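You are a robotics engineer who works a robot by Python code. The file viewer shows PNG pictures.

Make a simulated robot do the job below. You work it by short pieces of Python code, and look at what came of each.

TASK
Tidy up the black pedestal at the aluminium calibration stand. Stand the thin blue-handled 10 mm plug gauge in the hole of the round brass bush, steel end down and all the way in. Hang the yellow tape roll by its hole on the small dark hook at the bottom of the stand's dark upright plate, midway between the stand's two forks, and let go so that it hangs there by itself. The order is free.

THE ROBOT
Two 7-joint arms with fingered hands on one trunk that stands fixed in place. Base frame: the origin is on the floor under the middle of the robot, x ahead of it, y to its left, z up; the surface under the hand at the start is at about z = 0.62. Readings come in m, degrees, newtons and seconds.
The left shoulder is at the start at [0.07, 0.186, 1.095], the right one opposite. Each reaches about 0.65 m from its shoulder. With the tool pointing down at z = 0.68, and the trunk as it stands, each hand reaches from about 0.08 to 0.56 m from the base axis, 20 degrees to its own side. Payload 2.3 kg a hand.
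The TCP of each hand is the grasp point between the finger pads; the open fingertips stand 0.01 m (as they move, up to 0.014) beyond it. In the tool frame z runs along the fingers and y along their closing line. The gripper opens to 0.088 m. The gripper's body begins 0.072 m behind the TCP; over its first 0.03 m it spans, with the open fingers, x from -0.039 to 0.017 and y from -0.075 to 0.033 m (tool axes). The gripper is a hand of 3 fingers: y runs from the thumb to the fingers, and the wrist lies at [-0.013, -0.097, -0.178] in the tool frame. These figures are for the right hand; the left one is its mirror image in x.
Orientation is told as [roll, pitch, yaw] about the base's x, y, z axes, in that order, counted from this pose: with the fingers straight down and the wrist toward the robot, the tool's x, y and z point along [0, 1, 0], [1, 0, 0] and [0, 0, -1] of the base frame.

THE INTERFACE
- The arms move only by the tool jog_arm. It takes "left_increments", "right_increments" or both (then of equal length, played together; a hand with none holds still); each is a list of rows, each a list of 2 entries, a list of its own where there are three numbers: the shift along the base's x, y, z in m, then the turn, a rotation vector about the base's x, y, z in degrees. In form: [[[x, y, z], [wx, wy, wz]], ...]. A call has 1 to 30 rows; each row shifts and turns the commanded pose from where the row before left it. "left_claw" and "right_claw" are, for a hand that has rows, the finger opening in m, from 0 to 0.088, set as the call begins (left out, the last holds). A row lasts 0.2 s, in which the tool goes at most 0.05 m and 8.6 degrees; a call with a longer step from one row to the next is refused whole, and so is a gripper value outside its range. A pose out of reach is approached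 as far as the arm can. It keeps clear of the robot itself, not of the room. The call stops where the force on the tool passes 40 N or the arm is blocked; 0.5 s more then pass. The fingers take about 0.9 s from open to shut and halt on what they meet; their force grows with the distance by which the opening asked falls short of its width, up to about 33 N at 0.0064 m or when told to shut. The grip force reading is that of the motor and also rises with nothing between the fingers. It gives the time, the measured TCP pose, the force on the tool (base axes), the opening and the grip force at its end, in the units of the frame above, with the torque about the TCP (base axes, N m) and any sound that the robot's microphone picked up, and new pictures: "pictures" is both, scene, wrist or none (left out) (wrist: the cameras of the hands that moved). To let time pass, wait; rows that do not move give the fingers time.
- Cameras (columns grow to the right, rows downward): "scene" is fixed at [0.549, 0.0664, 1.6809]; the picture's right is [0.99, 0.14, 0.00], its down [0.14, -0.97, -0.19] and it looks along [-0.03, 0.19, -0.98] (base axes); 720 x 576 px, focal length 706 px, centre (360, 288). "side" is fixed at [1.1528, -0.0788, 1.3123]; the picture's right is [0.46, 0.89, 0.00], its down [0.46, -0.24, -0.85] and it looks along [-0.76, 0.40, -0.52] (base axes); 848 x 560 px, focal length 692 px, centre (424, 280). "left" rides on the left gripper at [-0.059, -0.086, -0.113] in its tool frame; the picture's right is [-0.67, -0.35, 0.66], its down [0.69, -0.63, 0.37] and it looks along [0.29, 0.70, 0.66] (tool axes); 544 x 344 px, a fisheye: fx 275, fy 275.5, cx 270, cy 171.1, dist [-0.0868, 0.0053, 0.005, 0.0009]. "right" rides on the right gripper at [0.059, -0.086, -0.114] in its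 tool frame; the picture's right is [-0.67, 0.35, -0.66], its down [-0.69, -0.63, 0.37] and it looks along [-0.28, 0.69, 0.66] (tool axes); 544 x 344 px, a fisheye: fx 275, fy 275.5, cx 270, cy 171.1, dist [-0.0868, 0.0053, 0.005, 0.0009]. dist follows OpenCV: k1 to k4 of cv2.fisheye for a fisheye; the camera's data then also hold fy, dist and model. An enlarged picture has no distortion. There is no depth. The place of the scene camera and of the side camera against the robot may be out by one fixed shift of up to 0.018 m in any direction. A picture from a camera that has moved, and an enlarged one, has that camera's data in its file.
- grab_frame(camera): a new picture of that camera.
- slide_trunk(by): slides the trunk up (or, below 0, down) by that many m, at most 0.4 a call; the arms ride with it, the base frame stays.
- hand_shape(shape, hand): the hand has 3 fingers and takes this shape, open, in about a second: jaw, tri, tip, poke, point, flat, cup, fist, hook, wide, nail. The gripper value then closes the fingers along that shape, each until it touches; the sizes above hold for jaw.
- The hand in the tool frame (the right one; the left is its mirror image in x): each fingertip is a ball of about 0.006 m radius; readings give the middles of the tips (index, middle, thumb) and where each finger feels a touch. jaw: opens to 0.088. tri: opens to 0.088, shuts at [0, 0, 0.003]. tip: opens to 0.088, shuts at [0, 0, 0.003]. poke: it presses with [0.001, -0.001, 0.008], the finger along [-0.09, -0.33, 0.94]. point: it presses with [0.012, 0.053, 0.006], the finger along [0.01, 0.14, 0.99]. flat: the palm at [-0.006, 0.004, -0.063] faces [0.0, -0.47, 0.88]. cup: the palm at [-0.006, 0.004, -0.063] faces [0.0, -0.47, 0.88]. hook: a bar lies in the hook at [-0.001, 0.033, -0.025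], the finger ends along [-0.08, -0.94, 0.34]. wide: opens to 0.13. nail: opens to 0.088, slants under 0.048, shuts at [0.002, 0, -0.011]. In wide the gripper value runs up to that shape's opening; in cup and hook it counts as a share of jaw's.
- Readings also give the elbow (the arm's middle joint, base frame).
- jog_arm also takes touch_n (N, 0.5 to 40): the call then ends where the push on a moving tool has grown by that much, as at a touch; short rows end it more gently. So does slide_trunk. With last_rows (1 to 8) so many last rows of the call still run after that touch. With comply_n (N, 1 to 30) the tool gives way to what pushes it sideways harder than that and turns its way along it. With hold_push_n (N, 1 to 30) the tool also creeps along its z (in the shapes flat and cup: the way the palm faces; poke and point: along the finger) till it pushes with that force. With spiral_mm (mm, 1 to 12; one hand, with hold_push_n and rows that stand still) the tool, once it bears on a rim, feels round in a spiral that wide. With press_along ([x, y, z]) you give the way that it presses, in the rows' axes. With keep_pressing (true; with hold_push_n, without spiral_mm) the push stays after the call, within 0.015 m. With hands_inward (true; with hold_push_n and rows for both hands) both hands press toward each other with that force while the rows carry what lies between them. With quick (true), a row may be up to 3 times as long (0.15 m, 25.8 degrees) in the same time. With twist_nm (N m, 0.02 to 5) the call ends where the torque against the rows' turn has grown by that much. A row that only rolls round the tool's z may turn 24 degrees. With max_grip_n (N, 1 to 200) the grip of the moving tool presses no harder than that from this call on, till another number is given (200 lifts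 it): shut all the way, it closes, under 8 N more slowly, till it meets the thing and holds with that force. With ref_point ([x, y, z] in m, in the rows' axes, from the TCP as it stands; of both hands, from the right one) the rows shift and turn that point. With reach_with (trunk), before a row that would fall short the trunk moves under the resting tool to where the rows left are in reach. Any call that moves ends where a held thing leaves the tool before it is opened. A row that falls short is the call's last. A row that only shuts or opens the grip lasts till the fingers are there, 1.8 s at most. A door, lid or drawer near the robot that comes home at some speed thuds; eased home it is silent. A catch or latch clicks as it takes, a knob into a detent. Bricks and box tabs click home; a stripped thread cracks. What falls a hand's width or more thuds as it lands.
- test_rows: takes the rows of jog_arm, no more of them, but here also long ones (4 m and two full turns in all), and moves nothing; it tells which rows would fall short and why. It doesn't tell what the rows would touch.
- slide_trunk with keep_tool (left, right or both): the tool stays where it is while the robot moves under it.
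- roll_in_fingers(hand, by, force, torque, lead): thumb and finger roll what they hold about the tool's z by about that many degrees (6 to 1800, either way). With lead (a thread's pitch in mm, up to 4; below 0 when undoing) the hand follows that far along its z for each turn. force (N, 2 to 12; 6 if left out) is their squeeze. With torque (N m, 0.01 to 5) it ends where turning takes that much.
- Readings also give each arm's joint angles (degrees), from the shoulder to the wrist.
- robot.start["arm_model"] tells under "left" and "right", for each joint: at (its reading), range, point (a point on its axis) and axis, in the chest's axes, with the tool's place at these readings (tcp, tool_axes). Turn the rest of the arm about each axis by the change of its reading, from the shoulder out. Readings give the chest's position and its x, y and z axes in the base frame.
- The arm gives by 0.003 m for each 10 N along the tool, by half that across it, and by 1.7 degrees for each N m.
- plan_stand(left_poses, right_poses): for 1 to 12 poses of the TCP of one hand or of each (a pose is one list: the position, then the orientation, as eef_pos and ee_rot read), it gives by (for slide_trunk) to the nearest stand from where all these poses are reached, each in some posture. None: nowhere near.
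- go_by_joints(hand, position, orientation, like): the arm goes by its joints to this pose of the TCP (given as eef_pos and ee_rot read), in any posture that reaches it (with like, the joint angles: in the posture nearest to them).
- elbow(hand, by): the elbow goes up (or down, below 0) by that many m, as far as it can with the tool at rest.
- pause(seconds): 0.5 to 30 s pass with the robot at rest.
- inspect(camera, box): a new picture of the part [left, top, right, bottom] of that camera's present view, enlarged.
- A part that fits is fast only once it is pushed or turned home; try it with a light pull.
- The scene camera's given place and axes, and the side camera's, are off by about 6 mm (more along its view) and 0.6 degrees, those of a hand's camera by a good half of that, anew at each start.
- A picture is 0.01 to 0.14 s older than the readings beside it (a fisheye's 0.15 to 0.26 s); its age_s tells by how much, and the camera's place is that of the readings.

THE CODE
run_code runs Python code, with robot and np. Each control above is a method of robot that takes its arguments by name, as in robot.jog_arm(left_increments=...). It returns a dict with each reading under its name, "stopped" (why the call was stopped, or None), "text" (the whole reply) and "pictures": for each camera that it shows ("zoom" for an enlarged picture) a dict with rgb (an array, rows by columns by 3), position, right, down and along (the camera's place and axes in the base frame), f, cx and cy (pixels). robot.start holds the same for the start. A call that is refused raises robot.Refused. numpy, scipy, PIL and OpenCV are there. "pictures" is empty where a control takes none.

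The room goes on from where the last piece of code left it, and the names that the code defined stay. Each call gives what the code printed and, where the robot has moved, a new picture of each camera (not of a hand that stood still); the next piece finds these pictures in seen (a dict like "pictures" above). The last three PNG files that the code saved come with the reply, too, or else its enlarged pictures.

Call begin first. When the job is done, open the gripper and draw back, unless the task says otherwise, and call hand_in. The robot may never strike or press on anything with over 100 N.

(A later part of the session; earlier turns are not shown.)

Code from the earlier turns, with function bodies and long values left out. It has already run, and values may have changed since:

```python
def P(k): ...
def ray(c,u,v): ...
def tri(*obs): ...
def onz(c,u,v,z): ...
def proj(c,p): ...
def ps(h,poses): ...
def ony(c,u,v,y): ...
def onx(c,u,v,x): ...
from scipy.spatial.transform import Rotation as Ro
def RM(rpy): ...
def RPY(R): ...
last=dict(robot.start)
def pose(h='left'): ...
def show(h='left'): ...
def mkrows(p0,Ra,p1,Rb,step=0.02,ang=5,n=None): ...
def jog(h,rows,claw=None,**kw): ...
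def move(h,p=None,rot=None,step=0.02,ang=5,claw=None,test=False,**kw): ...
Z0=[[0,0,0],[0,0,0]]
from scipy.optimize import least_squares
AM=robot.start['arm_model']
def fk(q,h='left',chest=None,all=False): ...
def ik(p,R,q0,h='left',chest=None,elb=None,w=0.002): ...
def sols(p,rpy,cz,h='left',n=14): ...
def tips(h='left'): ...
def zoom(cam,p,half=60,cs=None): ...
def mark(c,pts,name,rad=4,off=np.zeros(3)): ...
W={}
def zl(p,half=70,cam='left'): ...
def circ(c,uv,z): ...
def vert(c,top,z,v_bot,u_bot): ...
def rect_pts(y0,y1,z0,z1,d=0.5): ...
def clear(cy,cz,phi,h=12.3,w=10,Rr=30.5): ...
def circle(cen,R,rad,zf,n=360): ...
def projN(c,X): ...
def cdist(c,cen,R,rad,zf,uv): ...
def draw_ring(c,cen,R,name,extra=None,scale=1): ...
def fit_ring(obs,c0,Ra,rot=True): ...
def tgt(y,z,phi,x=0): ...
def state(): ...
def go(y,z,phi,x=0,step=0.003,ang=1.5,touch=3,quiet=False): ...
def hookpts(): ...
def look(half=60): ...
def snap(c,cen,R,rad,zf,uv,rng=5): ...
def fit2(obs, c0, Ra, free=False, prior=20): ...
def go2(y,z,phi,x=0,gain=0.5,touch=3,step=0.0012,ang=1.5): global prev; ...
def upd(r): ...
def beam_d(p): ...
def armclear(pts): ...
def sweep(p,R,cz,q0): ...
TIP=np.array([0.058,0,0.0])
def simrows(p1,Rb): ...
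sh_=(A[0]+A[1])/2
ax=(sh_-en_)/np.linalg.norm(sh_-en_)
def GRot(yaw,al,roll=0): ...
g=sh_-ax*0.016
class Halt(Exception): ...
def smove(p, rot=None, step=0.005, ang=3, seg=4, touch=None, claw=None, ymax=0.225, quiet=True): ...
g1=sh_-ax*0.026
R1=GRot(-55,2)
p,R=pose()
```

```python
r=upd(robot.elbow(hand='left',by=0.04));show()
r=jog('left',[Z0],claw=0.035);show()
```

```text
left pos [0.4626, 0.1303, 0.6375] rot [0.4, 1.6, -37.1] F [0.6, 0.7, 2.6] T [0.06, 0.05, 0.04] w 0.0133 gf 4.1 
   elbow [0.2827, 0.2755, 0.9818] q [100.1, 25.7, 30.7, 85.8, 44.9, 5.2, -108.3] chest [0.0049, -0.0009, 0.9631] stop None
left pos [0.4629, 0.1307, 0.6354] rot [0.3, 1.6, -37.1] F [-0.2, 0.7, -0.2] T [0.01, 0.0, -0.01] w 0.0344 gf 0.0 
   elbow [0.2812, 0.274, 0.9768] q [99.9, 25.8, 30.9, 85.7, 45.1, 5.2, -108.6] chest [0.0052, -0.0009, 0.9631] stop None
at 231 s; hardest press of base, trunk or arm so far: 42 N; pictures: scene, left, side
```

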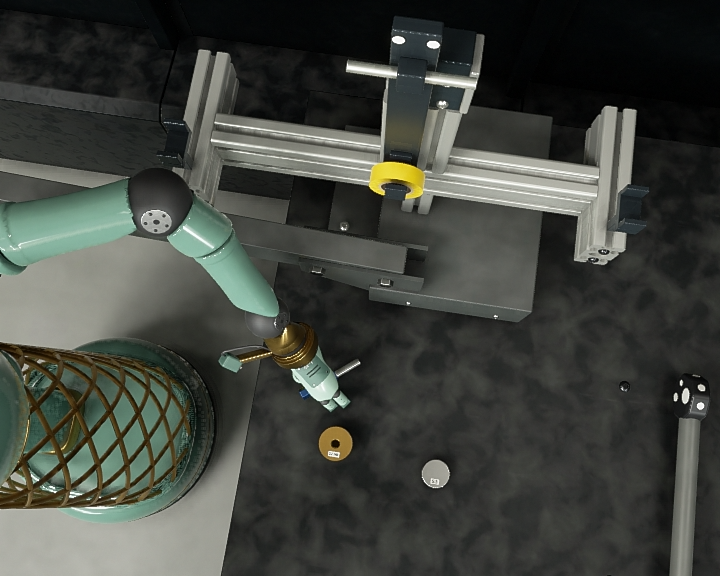

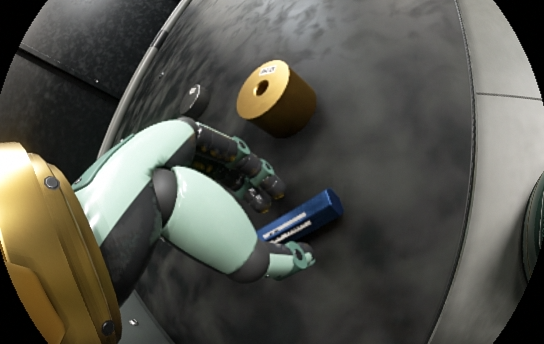

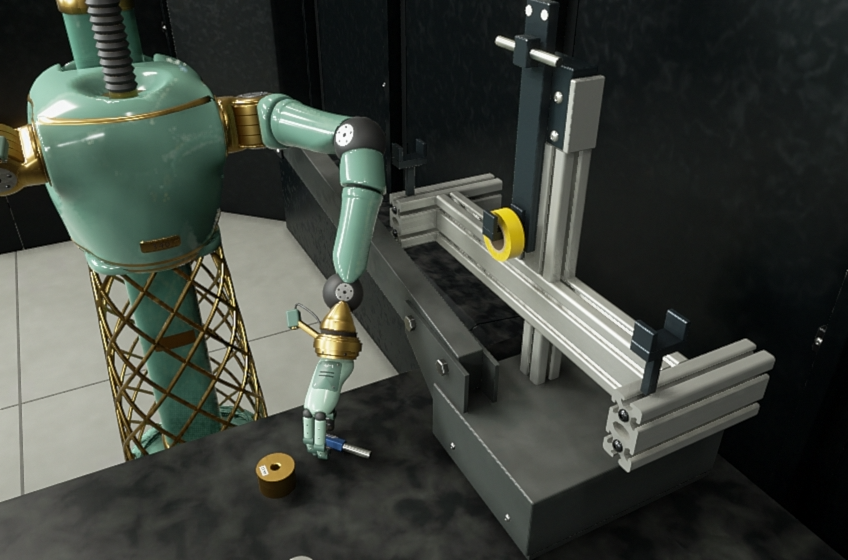

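```python
r=upd(robot.slide_trunk(by=0.13));show()
W['q']=zl([0.47,0.138,0.627],60)
b=zoom('side',[0.50,0.11,0.64],70)
```

```text
left pos [0.4623, 0.1307, 0.7643] rot [0.3, 1.6, -37.1] F [0.6, 0.2, 0.4] T [0.0, 0.0, 0.0] w 0.0346 gf 0.0 
   elbow [0.28, 0.276, 1.1134] q [99.9, 25.4, 30.3, 85.6, 40.1, 4.9, -103.3] chest [0.0059, -0.0018, 1.0937] stop None
at 233 s; hardest press of base, trunk or arm so far: 42 N; pictures: scene, right, left, side, 321_zoom.png, 322_zoom.png
```

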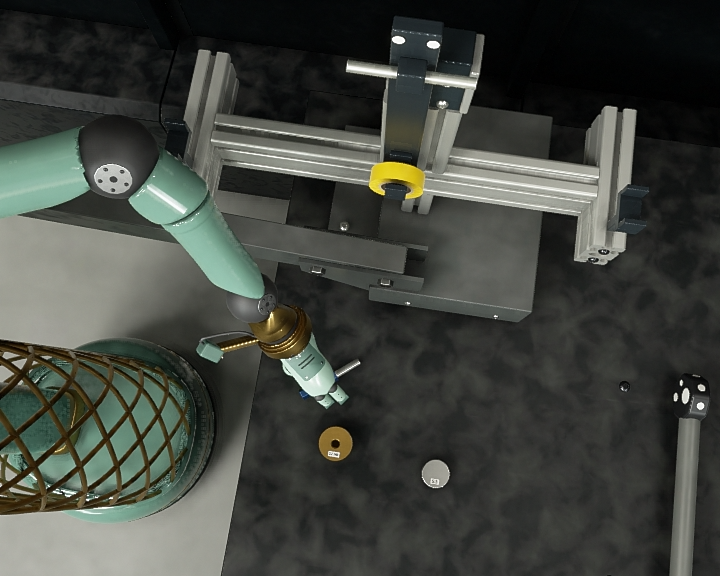

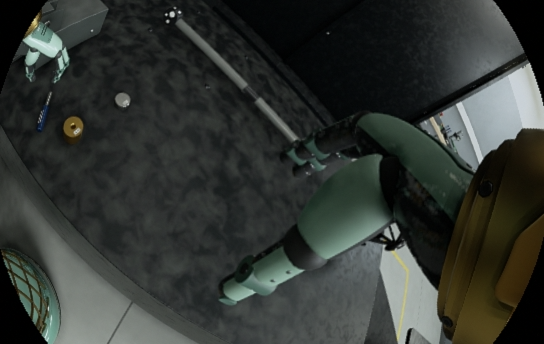

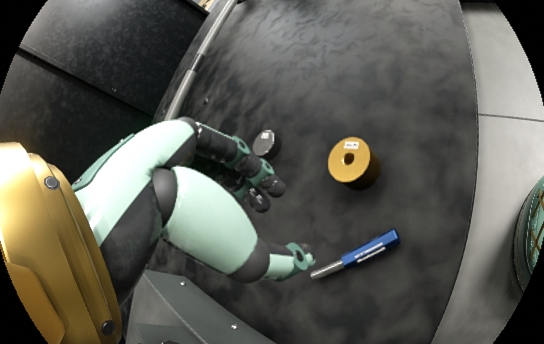

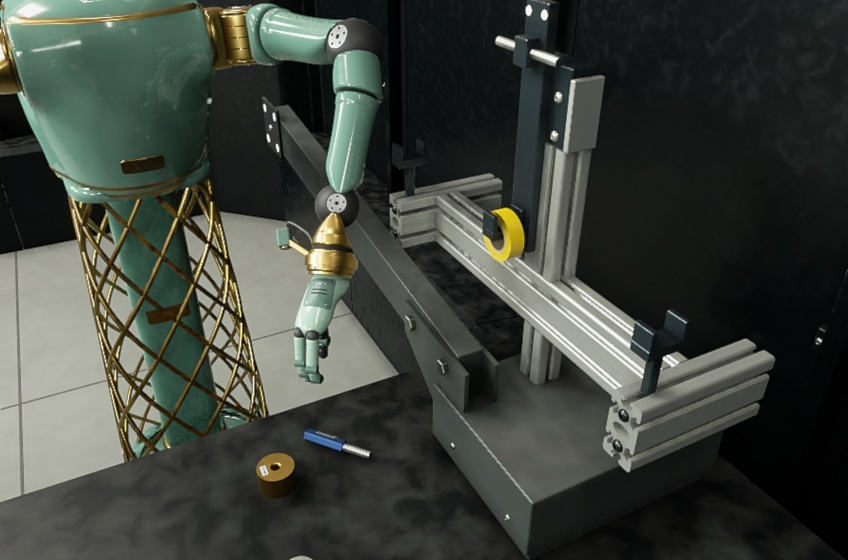

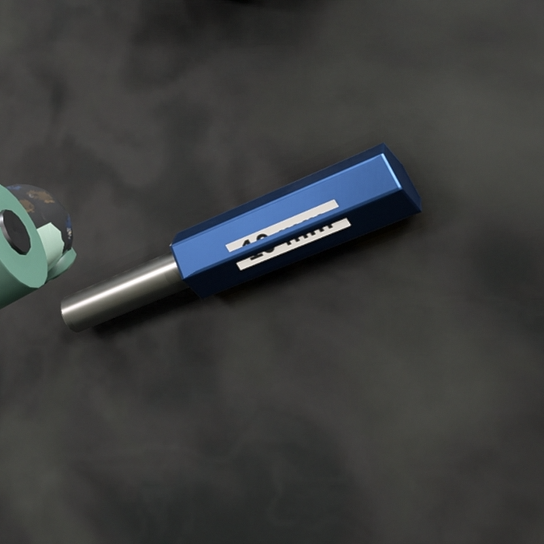

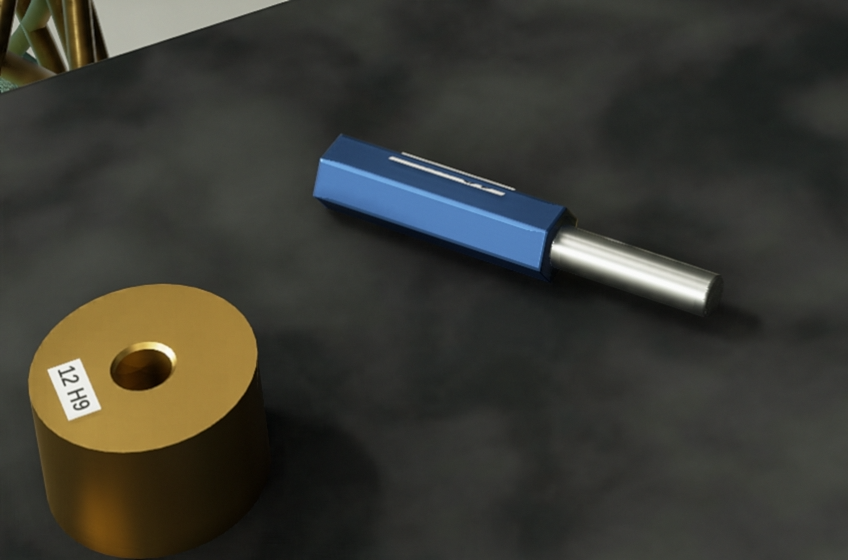

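```python
c=W['q'];A=[onz(c,*p,0.6345) for p in [(173,246),(184,278),(384,153),(401,187)]];print(np.array(A))
sh_=(A[0]+A[1])/2;en_=(A[2]+A[3])/2;ax=(sh_-en_)/np.linalg.norm(sh_-en_);yaw=np.degrees(np.arctan2(ax[1],ax[0]))-90;print(sh_,en_,onz(c,68,317,0.627),yaw,np.linalg.norm(sh_-en_))
def spheres(q,cz):
    p,R,pts=fk(q,'left',[0.005,-0.0015,cz],True);s=[]
    for t in np.linspace(0.3,1,6): s.append((pts[1]+(pts[3]-pts[1])*t,0.04))
    for t in np.linspace(0,1,7): s.append((pts[3]+(pts[5]-pts[3])*t,0.036))
    for v,rr in [([0.013,-0.065,-0.134],0.042),([0.01,-0.04,-0.09],0.04),([0.005,-0.005,-0.07],0.033),([0,-0.04,-0.05],0.02),([0.002,0.03,-0.025],0.02),([0,0,0],0.012),([-0.059,-0.086,-0.113],0.028)]: s.append((p+R@np.array(v),rr))
    return s,p,R,pts
def boxd(p,lo,hi): return np.linalg.norm(np.maximum(np.maximum(np.array(lo)-p,p-np.array(hi)),0))
def env_d(p):
    d=[beam_d(p),boxd(p,[0.41,0.26,0.62],[0.75,0.45,0.81]),boxd(p,[0.26,0.32,0.80],[0.305,0.38,0.966]),boxd(p,[0.26,0.30,0.8],[0.32,0.46,0.895]),boxd(p,[0.26,0.36,0.8],[0.8,0.42,0.895]),boxd(p,[0.495,0.322,0.895],[0.57,0.44,1.2])]
    return min(d)
def clr(q,cz):
    s,p,R,pts=spheres(q,cz);return min(env_d(c)-r_ for c,r_ in s),min(c[2]-r_-0.62 for c,r_ in s[:-2]+s[-1:])
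def jpath(q0,q1,cz,n=12):
    out=[(clr(q0+(q1-q0)*t,cz),fk(q0+(q1-q0)*t,'left',[0.005,-0.0015,cz])[0]) for t in np.linspace(0,1,n)]
    Pp=np.array([o[1] for o in out]);return round(min(o[0][0] for o in out),3),round(min(o[0][1] for o in out),3),Pp.min(0),Pp.max(0)
def ikel(p,R,q0,cz,ely):
    rg=np.array(AM['left']['range'])
    def f(q):
        a_,B,pts=fk(q,'left',[0.005,-0.0015,cz],True)
        return [*(a_-p)*10,*Ro.from_matrix(B@R.T).as_rotvec(),(pts[3][1]-ely)*0.3]
    s=least_squares(f,np.clip(q0,rg[:,0]+3.1,rg[:,1]-3.1),bounds=(rg[:,0]+3,rg[:,1]-3));return s.x,np.abs(s.fun[:6]).max()
Rg=GRot(yaw,6);g=sh_-ax*0.016;g[2]=0.63;CZ=0.93
qg,e=ikel(g,Rg,np.array([100,-9,-23,70,-90,45,60.]),CZ,0.15);print('grip',g,np.round(qg),e,fk(qg,'left',[0.005,0,CZ],True)[2][3],clr(qg,CZ))
qn=np.array(last['left_joint angles']);print('now->pre',jpath(qn,qg,last['chest position'][2]))
q=qg
for rot,xy in [([-10,4,-38],[0.47,0.125]),([-20,2,-20],[0.475,0.115]),([-32,0,-2],[0.485,0.11]),([-46,0,15],[0.495,0.11]),([-60,0,28],[0.50,0.11]),([-75,0,40],[0.50,0.11]),([-90,0,48],[0.50,0.11])]:
    Rb=RM(rot);p1=np.array([*xy,max(0.655,0.642-(Rb@TIP)[2])]);q1,e=ikel(p1,Rb,q,CZ,0.14);print(rot,p1,np.round(q1),round(e,4),jpath(q,q1,CZ)[:2]);q=q1
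for z in [0.72,0.678]:
    q1,e=ikel(np.array([0.498,0.047,z]),RM([-90,0,48]),q,CZ,0.14);print(z,np.round(q1),e,clr(q1,CZ))
```

```text
[[0.4819 0.1445 0.6345]
 [0.4767 0.1512 0.6345]
 [0.4361 0.1066 0.6345]
 [0.4309 0.1134 0.6345]]
[0.4793 0.1479 0.6345] [0.4335 0.11   0.6345] [0.5112 0.1743 0.627 ] -50.3702172366355 0.059442325377619336
grip [0.467  0.1377 0.63  ] [106. -10. -20.  76. -93.  42.  63.] 3.885780586188048e-15 [0.2938 0.1515 0.9727] (np.float64(0.018766211871215382), np.float64(0.011727833184840164))
now->pre (np.float64(0.045), np.float64(0.14), array([0.4611, 0.128 , 0.7563]), array([0.5241, 0.1783, 0.7937]))
[-10, 4, -38] [0.47  0.125 0.655] [107. -13. -27.  77. -87.  51.  79.] 0.0 (np.float64(0.018), np.float64(0.012))
[-20, 2, -20] [0.475  0.115  0.6618] [109. -13. -25.  83. -75.  50.  87.] 0.0 (np.float64(0.013), np.float64(0.037))
[-32, 0, -2] [0.485  0.11   0.6727] [109. -13. -24.  90. -57.  52.  90.] 0.0 (np.float64(0.009), np.float64(0.044))
[-46, 0, 15] [0.495  0.11   0.6837] [108. -13. -22.  97. -39.  58.  92.] 0.0 (np.float64(0.01), np.float64(0.053))
[-60, 0, 28] [0.5    0.11   0.6922] [105. -13. -17. 102. -21.  69.  93.] 0.0 (np.float64(0.015), np.float64(0.06))
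[-75, 0, 40] [0.5   0.11  0.698] [ 98. -12. -10. 102.  -4.  82.  93.] 0.0 (np.float64(0.026), np.float64(0.052))
[-90, 0, 48] [0.5  0.11 0.7 ] [ 88. -11.  -5.  93.   7.  94.  95.] 0.0 (np.float64(0.057), np.float64(0.025))
0.72 [ 92. -10.  12.  94.   5.  94.  78.] 1.553424056055519e-10 (np.float64(0.07226329022856884), np.float64(0.04500029135829109))
0.678 [ 81. -10.  11.  82.   3.  92.  78.] 3.0309111773653823e-12 (np.float64(0.06642338395121003), np.float64(0.0030002913507327644))
at 233 s; hardest press of base, trunk or arm so far: 42 N; pictures: none, as the robot has not moved
```

```python
def gj(p,R,q,minclr=0.012):
    qn=np.array(last['left_joint angles']);cz=last['chest position'][2];j=jpath(qn,q,cz)
    if j[0]<minclr: raise Halt('clearance %s'%(j,))
    r=upd(robot.go_by_joints(hand='left',position=list(map(float,p)),orientation=list(map(float,RPY(R))),like=list(map(float,q))));show()
    if r['stopped']: raise Halt(r['stopped'])
    return r
qg,e=ikel(g,Rg,qg,CZ,0.14)
t0=last['clock']
r=gj(g+[0,0,last['chest position'][2]-CZ],Rg,qg);print(last['clock']-t0,np.round(qg))
```

```text
left pos [0.4682, 0.1371, 0.7942] rot [-0.1, 6.1, -50.5] F [0.6, -0.2, 0.7] T [0.01, 0.05, 0.0] w 0.0345 gf 0.1 
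   elbow [0.2939, 0.1493, 1.1371] q [107.3, -12.2, -22.0, 78.4, -89.9, 43.8, 61.6] chest [0.0059, -0.0012, 1.0914] stop None
3.5 [105. -13. -25.  76. -89.  46.  63.]
at 237 s; hardest press of base, trunk or arm so far: 42 N; pictures: scene, left, side
```

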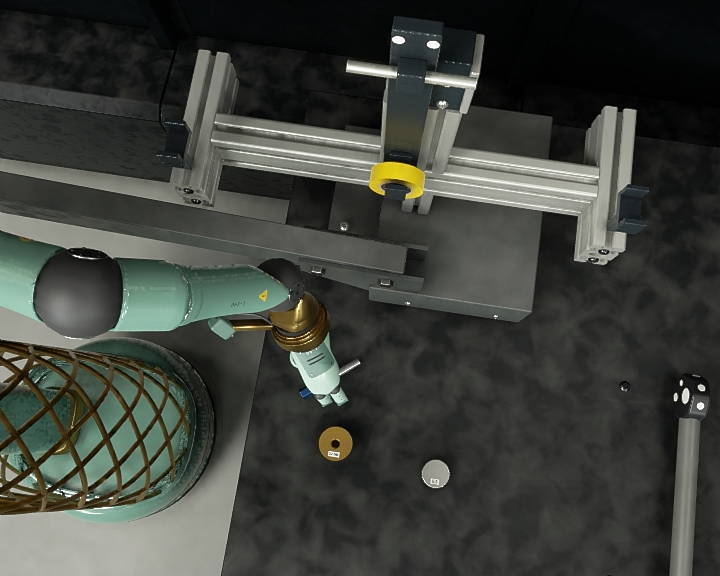

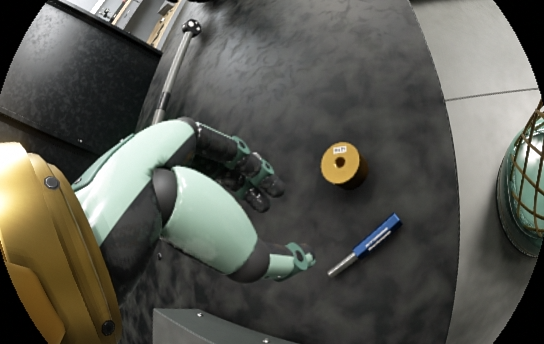

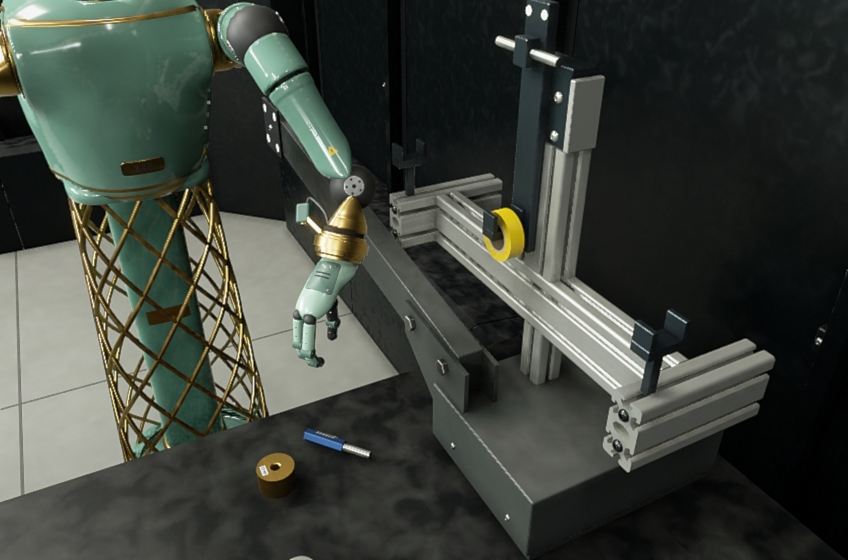

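```python
r=upd(robot.slide_trunk(by=-0.08));show()
if r['stopped']: raise Halt
r=upd(robot.slide_trunk(by=0.652-pose()[0][2],touch_n=4));show()
if r['stopped']: raise Halt
W['r']=zl(g,85)
b=zoom('side',[0.49,0.17,0.72],120)
```

```text
left pos [0.4665, 0.1378, 0.7141] rot [0.0, 6.0, -50.5] F [0.3, 0.4, -1.1] T [0.03, 0.03, -0.01] w 0.0345 gf 0.0 
   elbow [0.2929, 0.1432, 1.0579] q [106.4, -13.1, -23.7, 78.0, -88.3, 45.0, 61.5] chest [0.0035, -0.0004, 1.0133] stop None
left pos [0.4661, 0.1376, 0.6504] rot [-0.1, 6.0, -50.5] F [0.1, -0.4, 0.3] T [0.01, 0.04, -0.03] w 0.0345 gf 0.0 
   elbow [0.2927, 0.1416, 0.9948] q [106.3, -13.1, -23.7, 77.9, -88.3, 45.0, 61.6] chest [0.0054, -0.0014, 0.95] stop None
at 243 s; hardest press of base, trunk or arm so far: 42 N; pictures: scene, right, left, side, 329_zoom.png, 330_zoom.png
```

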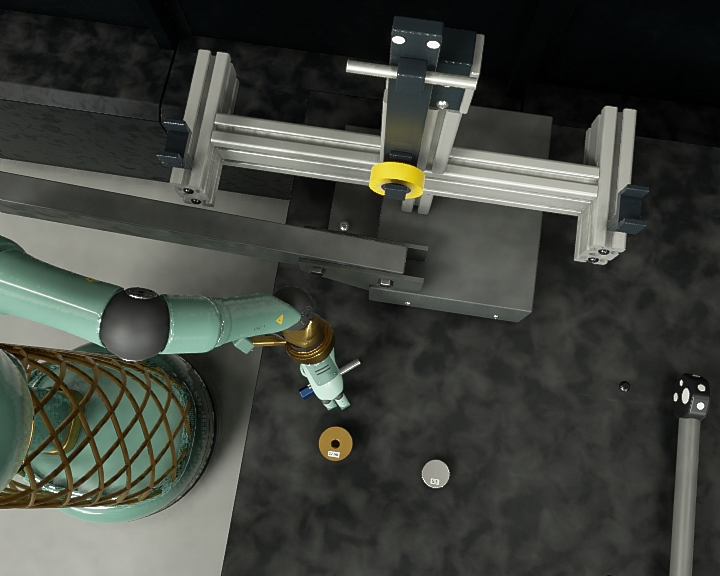

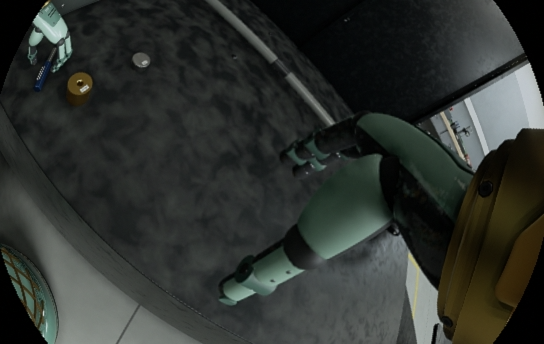

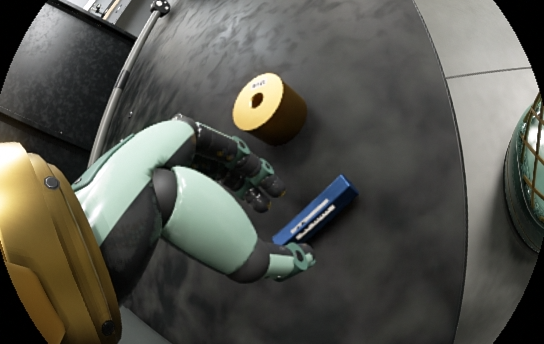

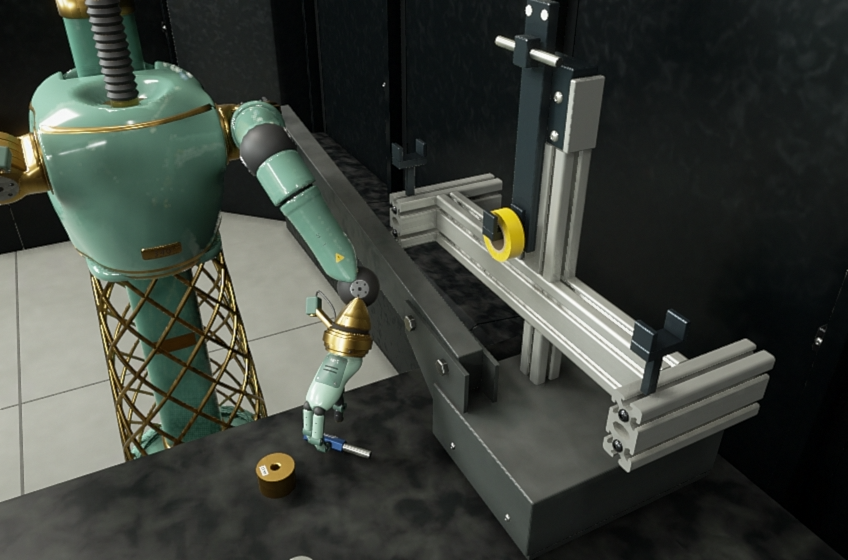

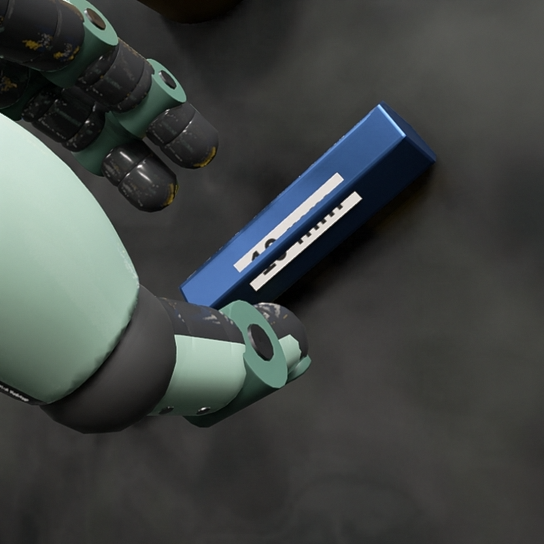

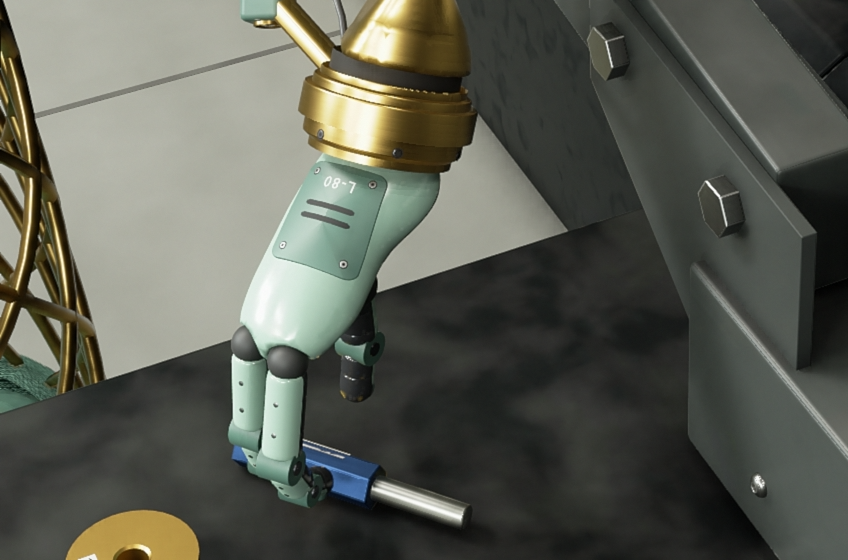

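```python
c=W['r'];A=[onz(c,*p,0.6345) for p in [(180,288),(380,105),(405,137)]];print(np.array(A))
en2=(A[1]+A[2])/2;print(en2,en_)
p,R=pose();g2=en2+ax*0.0445;print(g2,p)
r=smove([g2[0],g2[1],0.638],Rg,step=0.003,touch=2.5,ymax=0.19,claw=0.028)
r=jog('left',[[[0,0,-0.0008],[0,0,0]]]*16,touch_n=1.8);show();print(last.get('left_touch'))
r=jog('left',[Z0]*6,claw=0.0,max_grip_n=6,hold_push_n=1.5);show();print(last['left_fingertips'],last.get('left_touch'))
W['s']=zl(pose()[0],85)
b=zoom('side',[0.485,0.135,0.645],70)
```

```text
[[0.483  0.1467 0.6345]
 [0.437  0.1087 0.6345]
 [0.4317 0.1157 0.6345]]
[0.4344 0.1122 0.6345] [0.4335 0.11   0.6345]
[0.4686 0.1406 0.6345] [0.4661 0.1376 0.6504]
left pos [0.4707, 0.1392, 0.6368] rot [-0.1, 6.0, -50.5] F [-0.1, -0.3, -0.4] T [0.02, 0.01, 0.03] w 0.0279 gf 0.0 
   elbow [0.2962, 0.1477, 0.9829] q [103.0, -12.1, -23.8, 74.5, -88.2, 44.3, 61.7] chest [0.0055, -0.0014, 0.95] stop None
left pos [0.4701, 0.1402, 0.6312] rot [-0.1, 6.0, -50.5] F [0.2, -0.6, 1.6] T [-0.01, -0.03, -0.01] w 0.0279 gf 0.0 
   elbow [0.2986, 0.1475, 0.9756] q [101.7, -11.6, -23.8, 73.3, -88.0, 44.1, 61.4] chest [0.0053, -0.0015, 0.95] stop stopped in row 11 (left hand): the force on the tool changed by as much as was asked; the commanded pose now lies on the row's line, as far along as the tool got
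[[-0.0077, 0.0217, 0.0101], None, None]
left pos [0.4709, 0.1401, 0.6321] rot [-0.1, 6.0, -50.5] F [-0.2, -0.1, 1.6] T [0.0, -0.02, -0.01] w 0.0112 gf 6.1 
   elbow [0.2986, 0.1475, 0.9756] q [101.5, -11.6, -23.8, 73.2, -87.9, 44.0, 61.3] chest [0.0052, -0.0015, 0.95] stop None
[[-0.0052, 0.01, 0.0045], [0.009, 0.0105, 0.0035], [-0.0001, -0.0156, 0.0021]] [[-0.0045, 0.0057, 0.0033], [0.0086, 0.0059, 0.0024], [-0.0003, -0.0107, 0.0047]]
at 250 s; hardest press of base, trunk or arm so far: 42 N; pictures: scene, left, side, 337_zoom.png, 338_zoom.png
```

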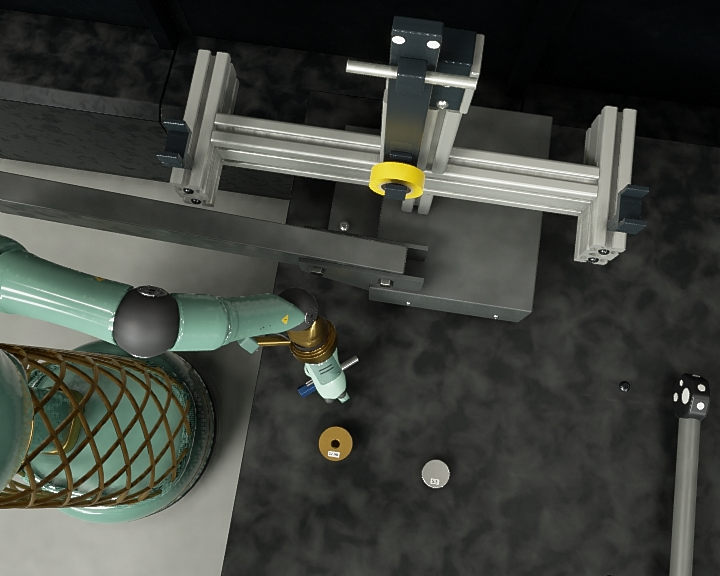

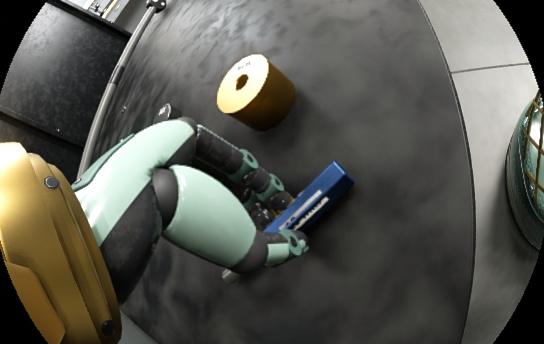

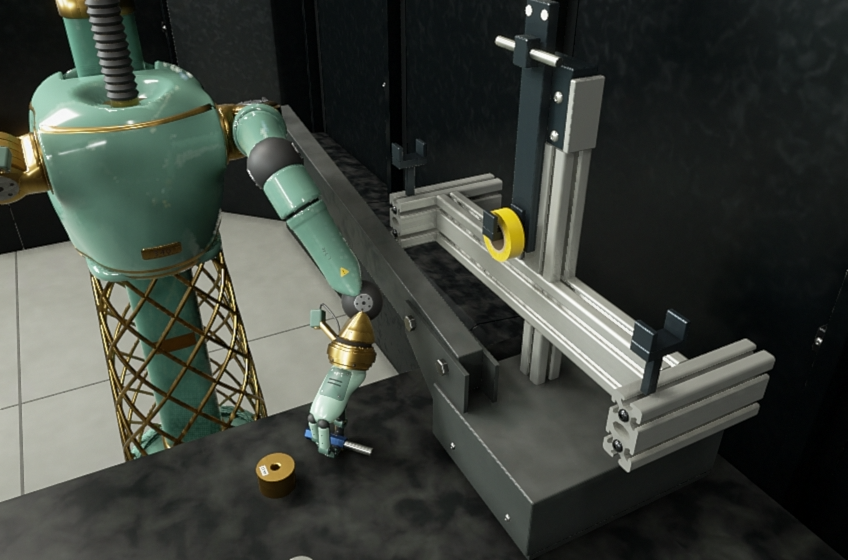

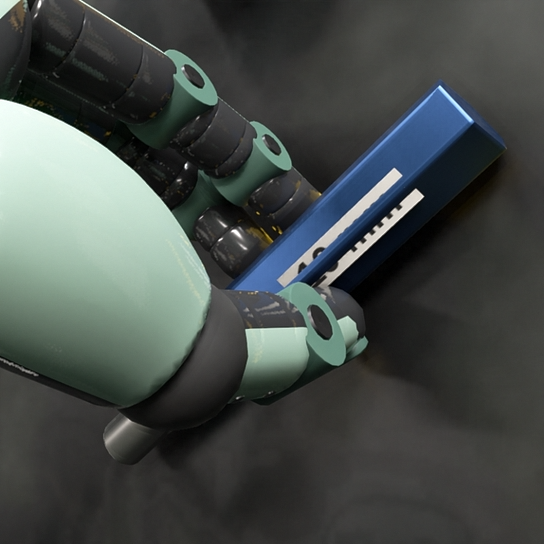

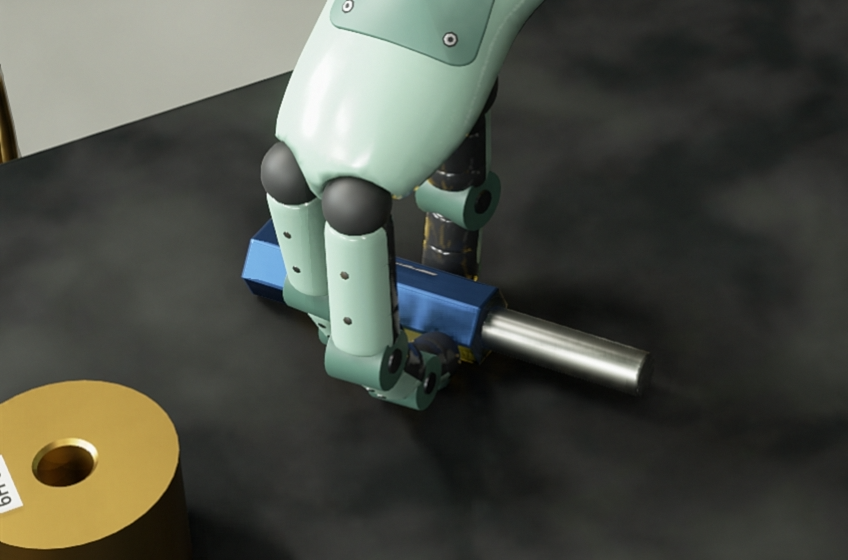

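```python
def gs(): print('t',last['clock'],'w',last['left_gripper_width'],last['left_finger_force'],'tips',(np.array(last['left_fingertips'])*1000).round(1).tolist(),'touch',[None if t is None else (np.array(t)*1000).round(1).tolist() for t in last.get('left_touch') or []],last['left_wrist_force'])
r=jog('left',[[[0,0,0.0015],[0,0,0]]]*3+[Z0],claw=0.0,max_grip_n=10);gs()
for i in range(3):
    r=upd(robot.pause(seconds=1));gs()
W['s2']=zl(pose()[0],85)
b=zoom('side',[0.485,0.135,0.645],70)
```

```text
t 251.6 w 0.009 9.6 tips [[-4.8, 8.9, 4.1], [8.9, 10.1, 3.9], [0.2, -13.6, 2.5]] touch [[-5.1, 6.5, 2.2], [9.1, 6.5, 2.4], [-0.2, -9.7, 4.5]] [0.0, 0.0, -0.9]
t 252.6 w 0.009 10.5 tips [[-4.8, 8.9, 4.1], [8.9, 10.1, 3.9], [0.2, -13.6, 2.5]] touch [[-5.2, 6.3, 2.5], [9.0, 5.2, 2.8], [-0.5, -10.6, 4.6]] [-0.8, 0.5, -0.6]
t 253.6 w 0.009 10.6 tips [[-4.8, 8.9, 4.1], [8.9, 10.1, 3.9], [0.2, -13.6, 2.5]] touch [[-5.1, 6.0, 3.0], [9.2, 6.6, 2.2], [0.4, -10.4, 4.3]] [-0.1, 1.1, -1.1]
t 254.6 w 0.0101 9.7 tips [[-4.8, 8.9, 4.1], [8.9, 10.1, 3.9], [-0.2, -14.0, 1.8]] touch [[-4.8, 6.1, 3.3], [9.1, 6.0, 2.7], [0.7, -9.8, 3.4]] [0.0, -0.4, -0.1]
at 255 s; hardest press of base, trunk or arm so far: 42 N; pictures: scene, side, 345_zoom.png, 346_zoom.png
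```

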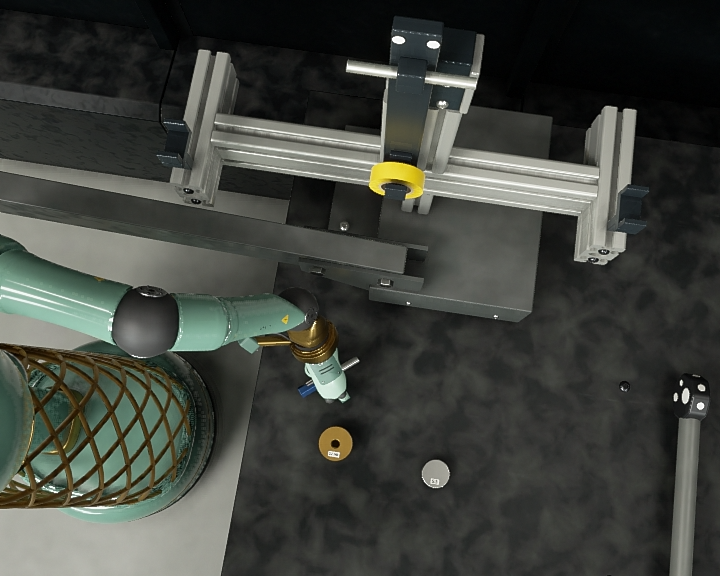

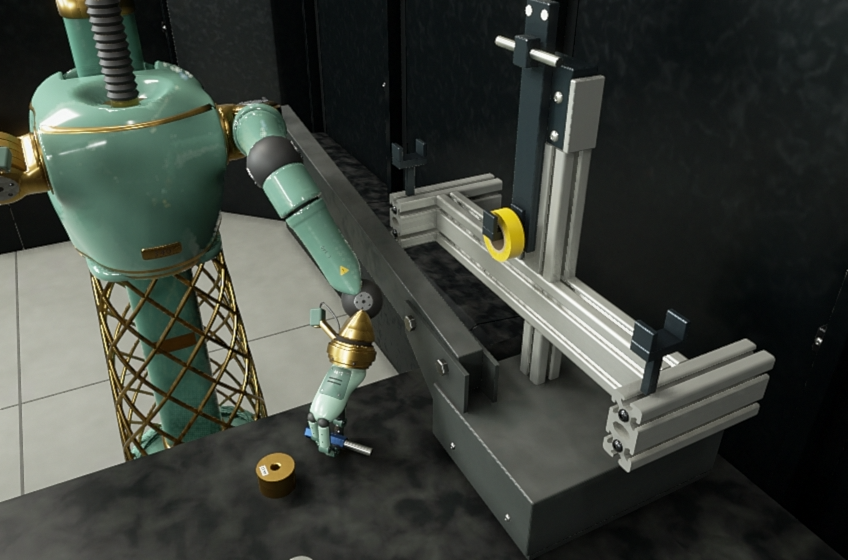

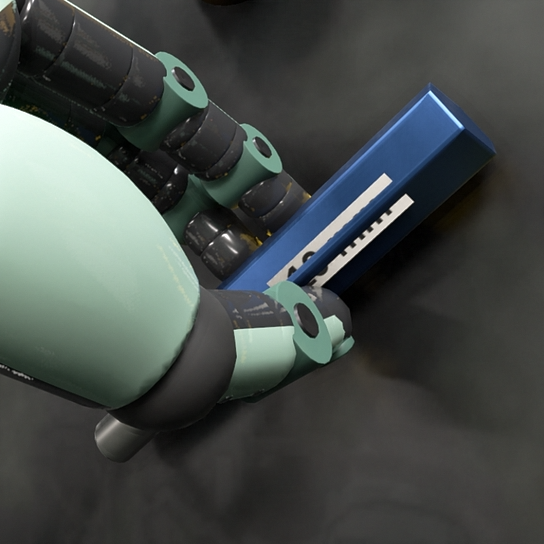

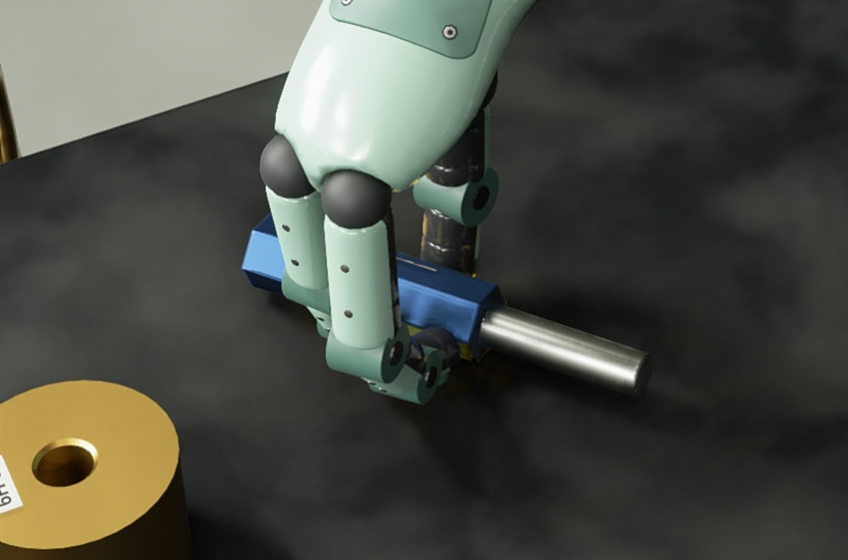

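```python
r=jog('left',[[[0,0,0.002],[0,0,0]]]*5+[Z0]);gs();show()
W['s3']=zl(pose()[0],85)
for i in range(3):
    r=upd(robot.pause(seconds=2));gs()
W['s4']=zl(pose()[0],85)
b=zoom('side',[0.485,0.135,0.645],70)
```

```text
t 255.8 w 0.0101 9.6 tips [[-4.8, 8.9, 4.1], [8.9, 10.1, 3.9], [-0.2, -14.0, 1.8]] touch [[-4.8, 5.8, 2.7], [8.8, 6.7, 2.9], [0.2, -10.2, 3.3]] [0.4, 0.2, -1.7]
left pos [0.4695, 0.141, 0.645] rot [-0.1, 5.9, -50.4] F [0.4, 0.2, -1.7] T [0.01, -0.02, 0.01] w 0.0101 gf 9.6 
   elbow [0.295, 0.1485, 0.9832] q [104.3, -12.2, -24.1, 75.8, -88.3, 44.9, 61.5] chest [0.0056, -0.0014, 0.95] stop None
t 257.8 w 0.0101 9.8 tips [[-4.8, 8.9, 4.1], [8.9, 10.1, 3.9], [-0.2, -14.0, 1.8]] touch [[-5.2, 5.8, 4.1], [9.0, 5.5, 3.3], [-0.8, -10.4, 3.1]] [-0.1, -0.5, 0.6]
t 259.8 w 0.0102 9.6 tips [[-4.8, 8.9, 4.1], [9.1, 10.3, 3.3], [-0.2, -14.0, 1.8]] touch [[-5.2, 6.2, 3.6], [9.0, 5.3, 2.3], [0.3, -9.5, 2.8]] [0.1, -0.4, -0.6]
t 261.8 w 0.0109 9.5 tips [[-5.1, 8.7, 3.9], [8.4, 10.7, 4.4], [0.9, -14.2, 2.0]] touch [[-6.1, 5.2, 3.2], [9.3, 5.8, 1.6], [1.1, -10.3, 3.0]] [-0.1, 0.7, -0.9]
at 262 s; hardest press of base, trunk or arm so far: 42 N; pictures: scene, left, side, 350_zoom.png, 355_zoom.png, 356_zoom.png
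```

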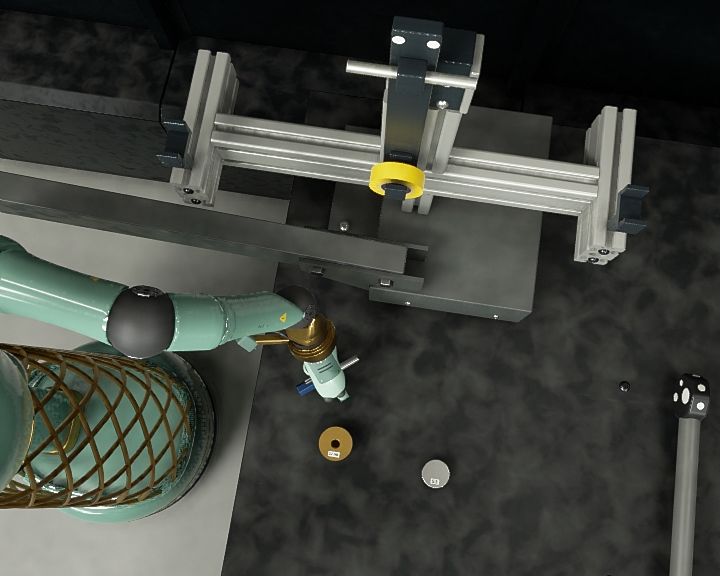

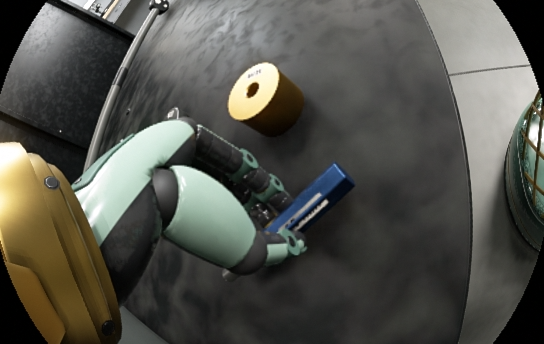

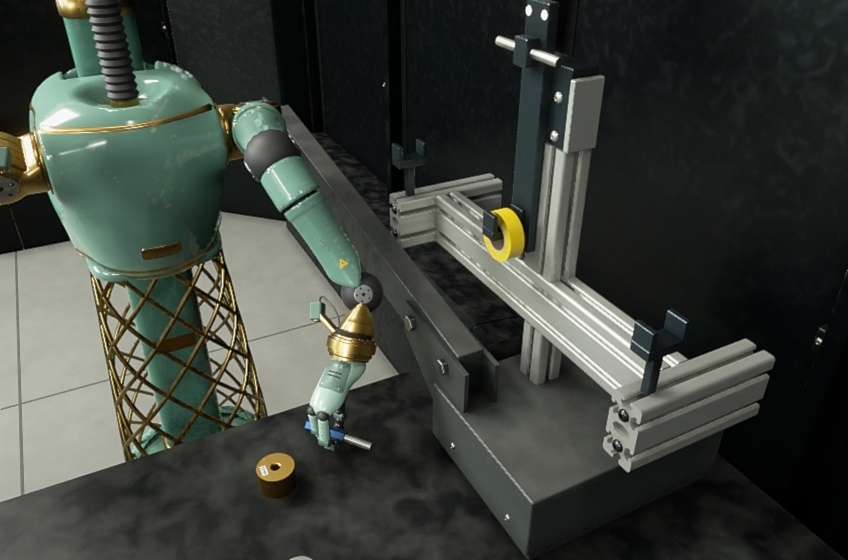

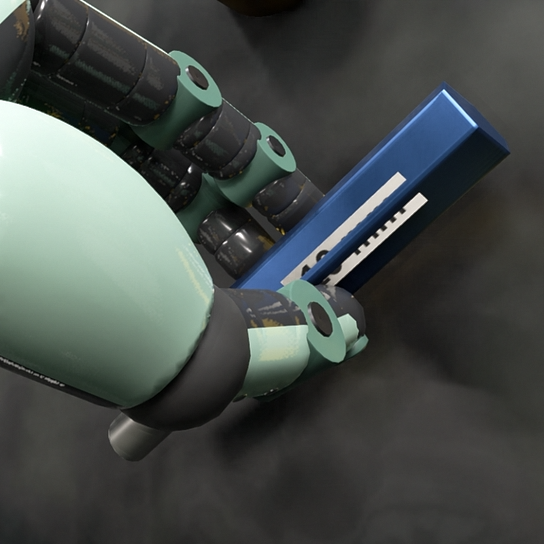

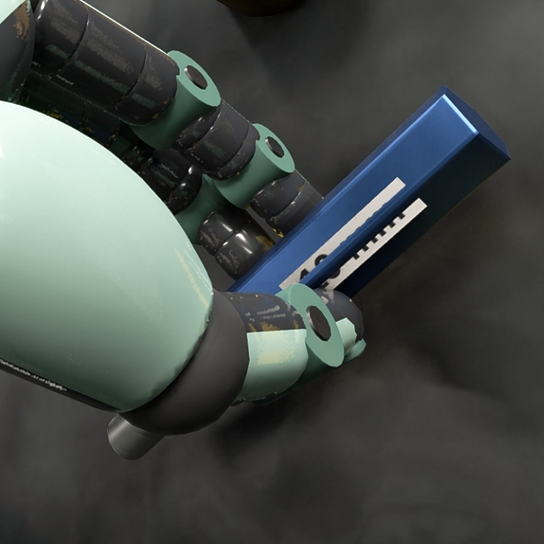

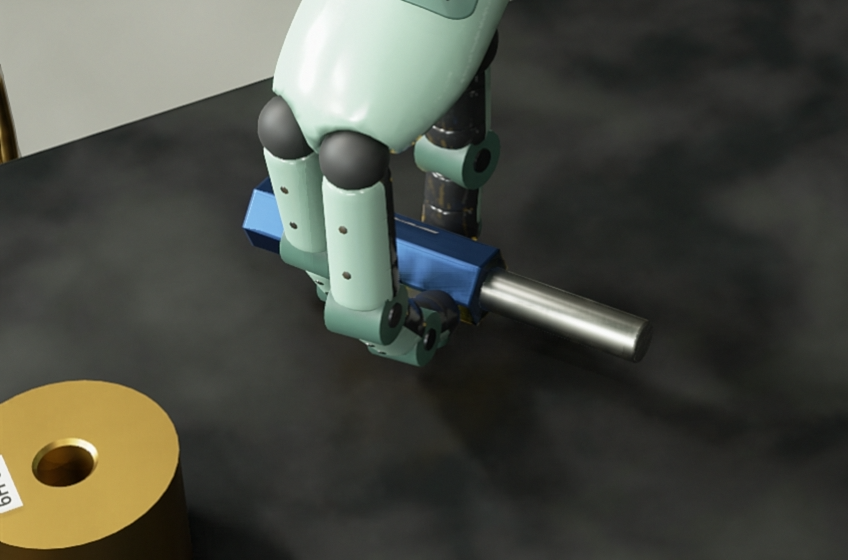

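```python
TIP=np.array([0.056,-0.002,0.003]);CZ=last['chest position'][2]
q=np.array(last['left_joint angles']);WP=[]
for rot,xy in [([-3,4,-30],[0.475,0.125]),([-8,2,-8],[0.48,0.12]),([-18,0,12],[0.485,0.12]),([-33,0,28],[0.49,0.12]),([-50,0,40],[0.495,0.115]),([-70,0,46],[0.50,0.11]),([-88,0,48],[0.50,0.105])]:
    Rb=RM(rot);p1=np.array([*xy,max(0.658,0.645-(Rb@TIP)[2])]);q1,e=ikel(p1,Rb,q,CZ,0.135);j=jpath(q,q1,CZ);print(rot,p1,np.round(q1),round(e,4),j);q=q1;WP.append((p1,Rb,q1))
```

```text
[-3, 4, -30] [0.475 0.125 0.658] [110. -14. -18.  83. -78.  34.  70.] 0.0 (np.float64(0.021), np.float64(0.029), array([0.4682, 0.125 , 0.6466]), array([0.475 , 0.1399, 0.658 ]))
[-8, 2, -8] [0.48  0.12  0.658] [112. -13. -11.  90. -54.  24.  66.] 0.0 (np.float64(0.044), np.float64(0.041), array([0.475, 0.12 , 0.658]), array([0.4816, 0.125 , 0.6592]))
[-18, 0, 12] [0.485  0.12   0.6652] [114. -13.  -8.  96. -26.  26.  59.] 0.0 (np.float64(0.058), np.float64(0.041), array([0.48  , 0.1171, 0.658 ]), array([0.485 , 0.12  , 0.6652]))
[-33, 0, 28] [0.49  0.12  0.678] [113. -13.  -8. 102. -13.  38.  67.] 0.0 (np.float64(0.056), np.float64(0.048), array([0.485 , 0.1173, 0.6652]), array([0.49 , 0.12 , 0.678]))
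[-50, 0, 40] [0.495  0.115  0.6898] [109. -13.  -6. 106.  -1.  56.  74.] 0.0 (np.float64(0.056), np.float64(0.058), array([0.49  , 0.1138, 0.678 ]), array([0.495 , 0.12  , 0.6898]))
[-70, 0, 46] [0.5    0.11   0.6986] [ 98. -13.  -6. 102.   4.  77.  85.] 0.0 (np.float64(0.066), np.float64(0.06), array([0.495 , 0.11  , 0.6898]), array([0.501 , 0.115 , 0.6986]))
[-88, 0, 48] [0.5    0.105  0.7011] [ 84. -13.  -6.  89.   8.  92.  95.] 0.0 (np.float64(0.074), np.float64(0.031), array([0.5   , 0.105 , 0.6986]), array([0.5033, 0.11  , 0.7011]))
at 262 s; hardest press of base, trunk or arm so far: 42 N; pictures: none, as the robot has not moved
```

```python
def held():
    t=last.get('left_touch')
    if not t or any(x is None for x in t) or max(abs(x[2]-0.003) for x in t)>0.004: raise Halt('grip changed')
for w in WP[:4]:
    r=gj(*w);gs();held()
p,R=pose();W['t']=zl(p,85)
```

```text
left pos [0.4758, 0.1235, 0.6587] rot [-3.0, 4.3, -30.0] F [0.0, -0.7, -0.8] T [-0.01, -0.01, -0.01] w 0.0097 gf 9.9 
   elbow [0.2857, 0.1342, 1.0056] q [111.0, -14.6, -18.0, 84.7, -77.8, 34.0, 70.4] chest [0.0037, -0.0012, 0.949] stop None
t 262.7 w 0.0097 9.9 tips [[-5.1, 8.7, 3.9], [8.4, 10.7, 4.4], [0.3, -14.2, 2.9]] touch [[-5.4, 6.3, 3.1], [8.7, 5.5, 3.1], [0.5, -10.4, 2.8]] [0.0, -0.7, -0.8]
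left pos [0.4814, 0.1192, 0.6577] rot [-7.7, 2.1, -8.0] F [0.2, 0.0, -0.8] T [-0.02, -0.04, 0.05] w 0.0097 gf 10.0 
   elbow [0.2838, 0.1368, 1.0179] q [113.4, -12.8, -9.9, 90.9, -51.7, 22.8, 62.4] chest [0.0047, -0.0029, 0.9509] stop None
t 263.8 w 0.0097 10.0 tips [[-5.1, 8.7, 3.9], [8.4, 10.7, 4.4], [0.3, -14.2, 2.9]] touch [[-4.9, 5.5, 2.7], [9.1, 6.3, 2.8], [-0.4, -10.3, 2.9]] [0.2, 0.0, -0.8]
left pos [0.4857, 0.1202, 0.6647] rot [-17.9, 0.3, 11.8] F [0.2, -0.1, -1.1] T [0.02, -0.02, 0.01] w 0.0097 gf 10.1 
   elbow [0.2835, 0.1395, 1.0234] q [114.5, -12.7, -7.7, 96.9, -25.0, 26.0, 57.5] chest [0.0046, -0.0027, 0.951] stop None
t 265.0 w 0.0097 10.1 tips [[-4.6, 8.9, 3.6], [8.4, 10.7, 4.4], [-0.2, -13.9, 1.3]] touch [[-5.5, 6.5, 3.3], [8.7, 6.0, 2.8], [-0.4, -9.7, 3.4]] [0.2, -0.1, -1.1]
left pos [0.4893, 0.1195, 0.6785] rot [-32.9, 0.1, 27.8] F [-0.5, 0.2, -0.5] T [0.0, 0.02, -0.01] w 0.0098 gf 10.4 
   elbow [0.282, 0.1382, 1.0205] q [114.3, -12.9, -7.5, 103.5, -12.2, 38.5, 66.2] chest [0.0055, -0.0009, 0.9496] stop None
t 265.9 w 0.0098 10.4 tips [[-4.6, 9.5, 4.5], [8.4, 10.7, 4.4], [-1.0, -14.6, 2.0]] touch [[-5.2, 6.3, 3.2], [9.3, 5.7, 2.4], [0.7, -10.5, 2.7]] [-0.5, 0.2, -0.5]
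at 266 s; hardest press of base, trunk or arm so far: 42 N; pictures: scene, left, side, 363_zoom.png
```

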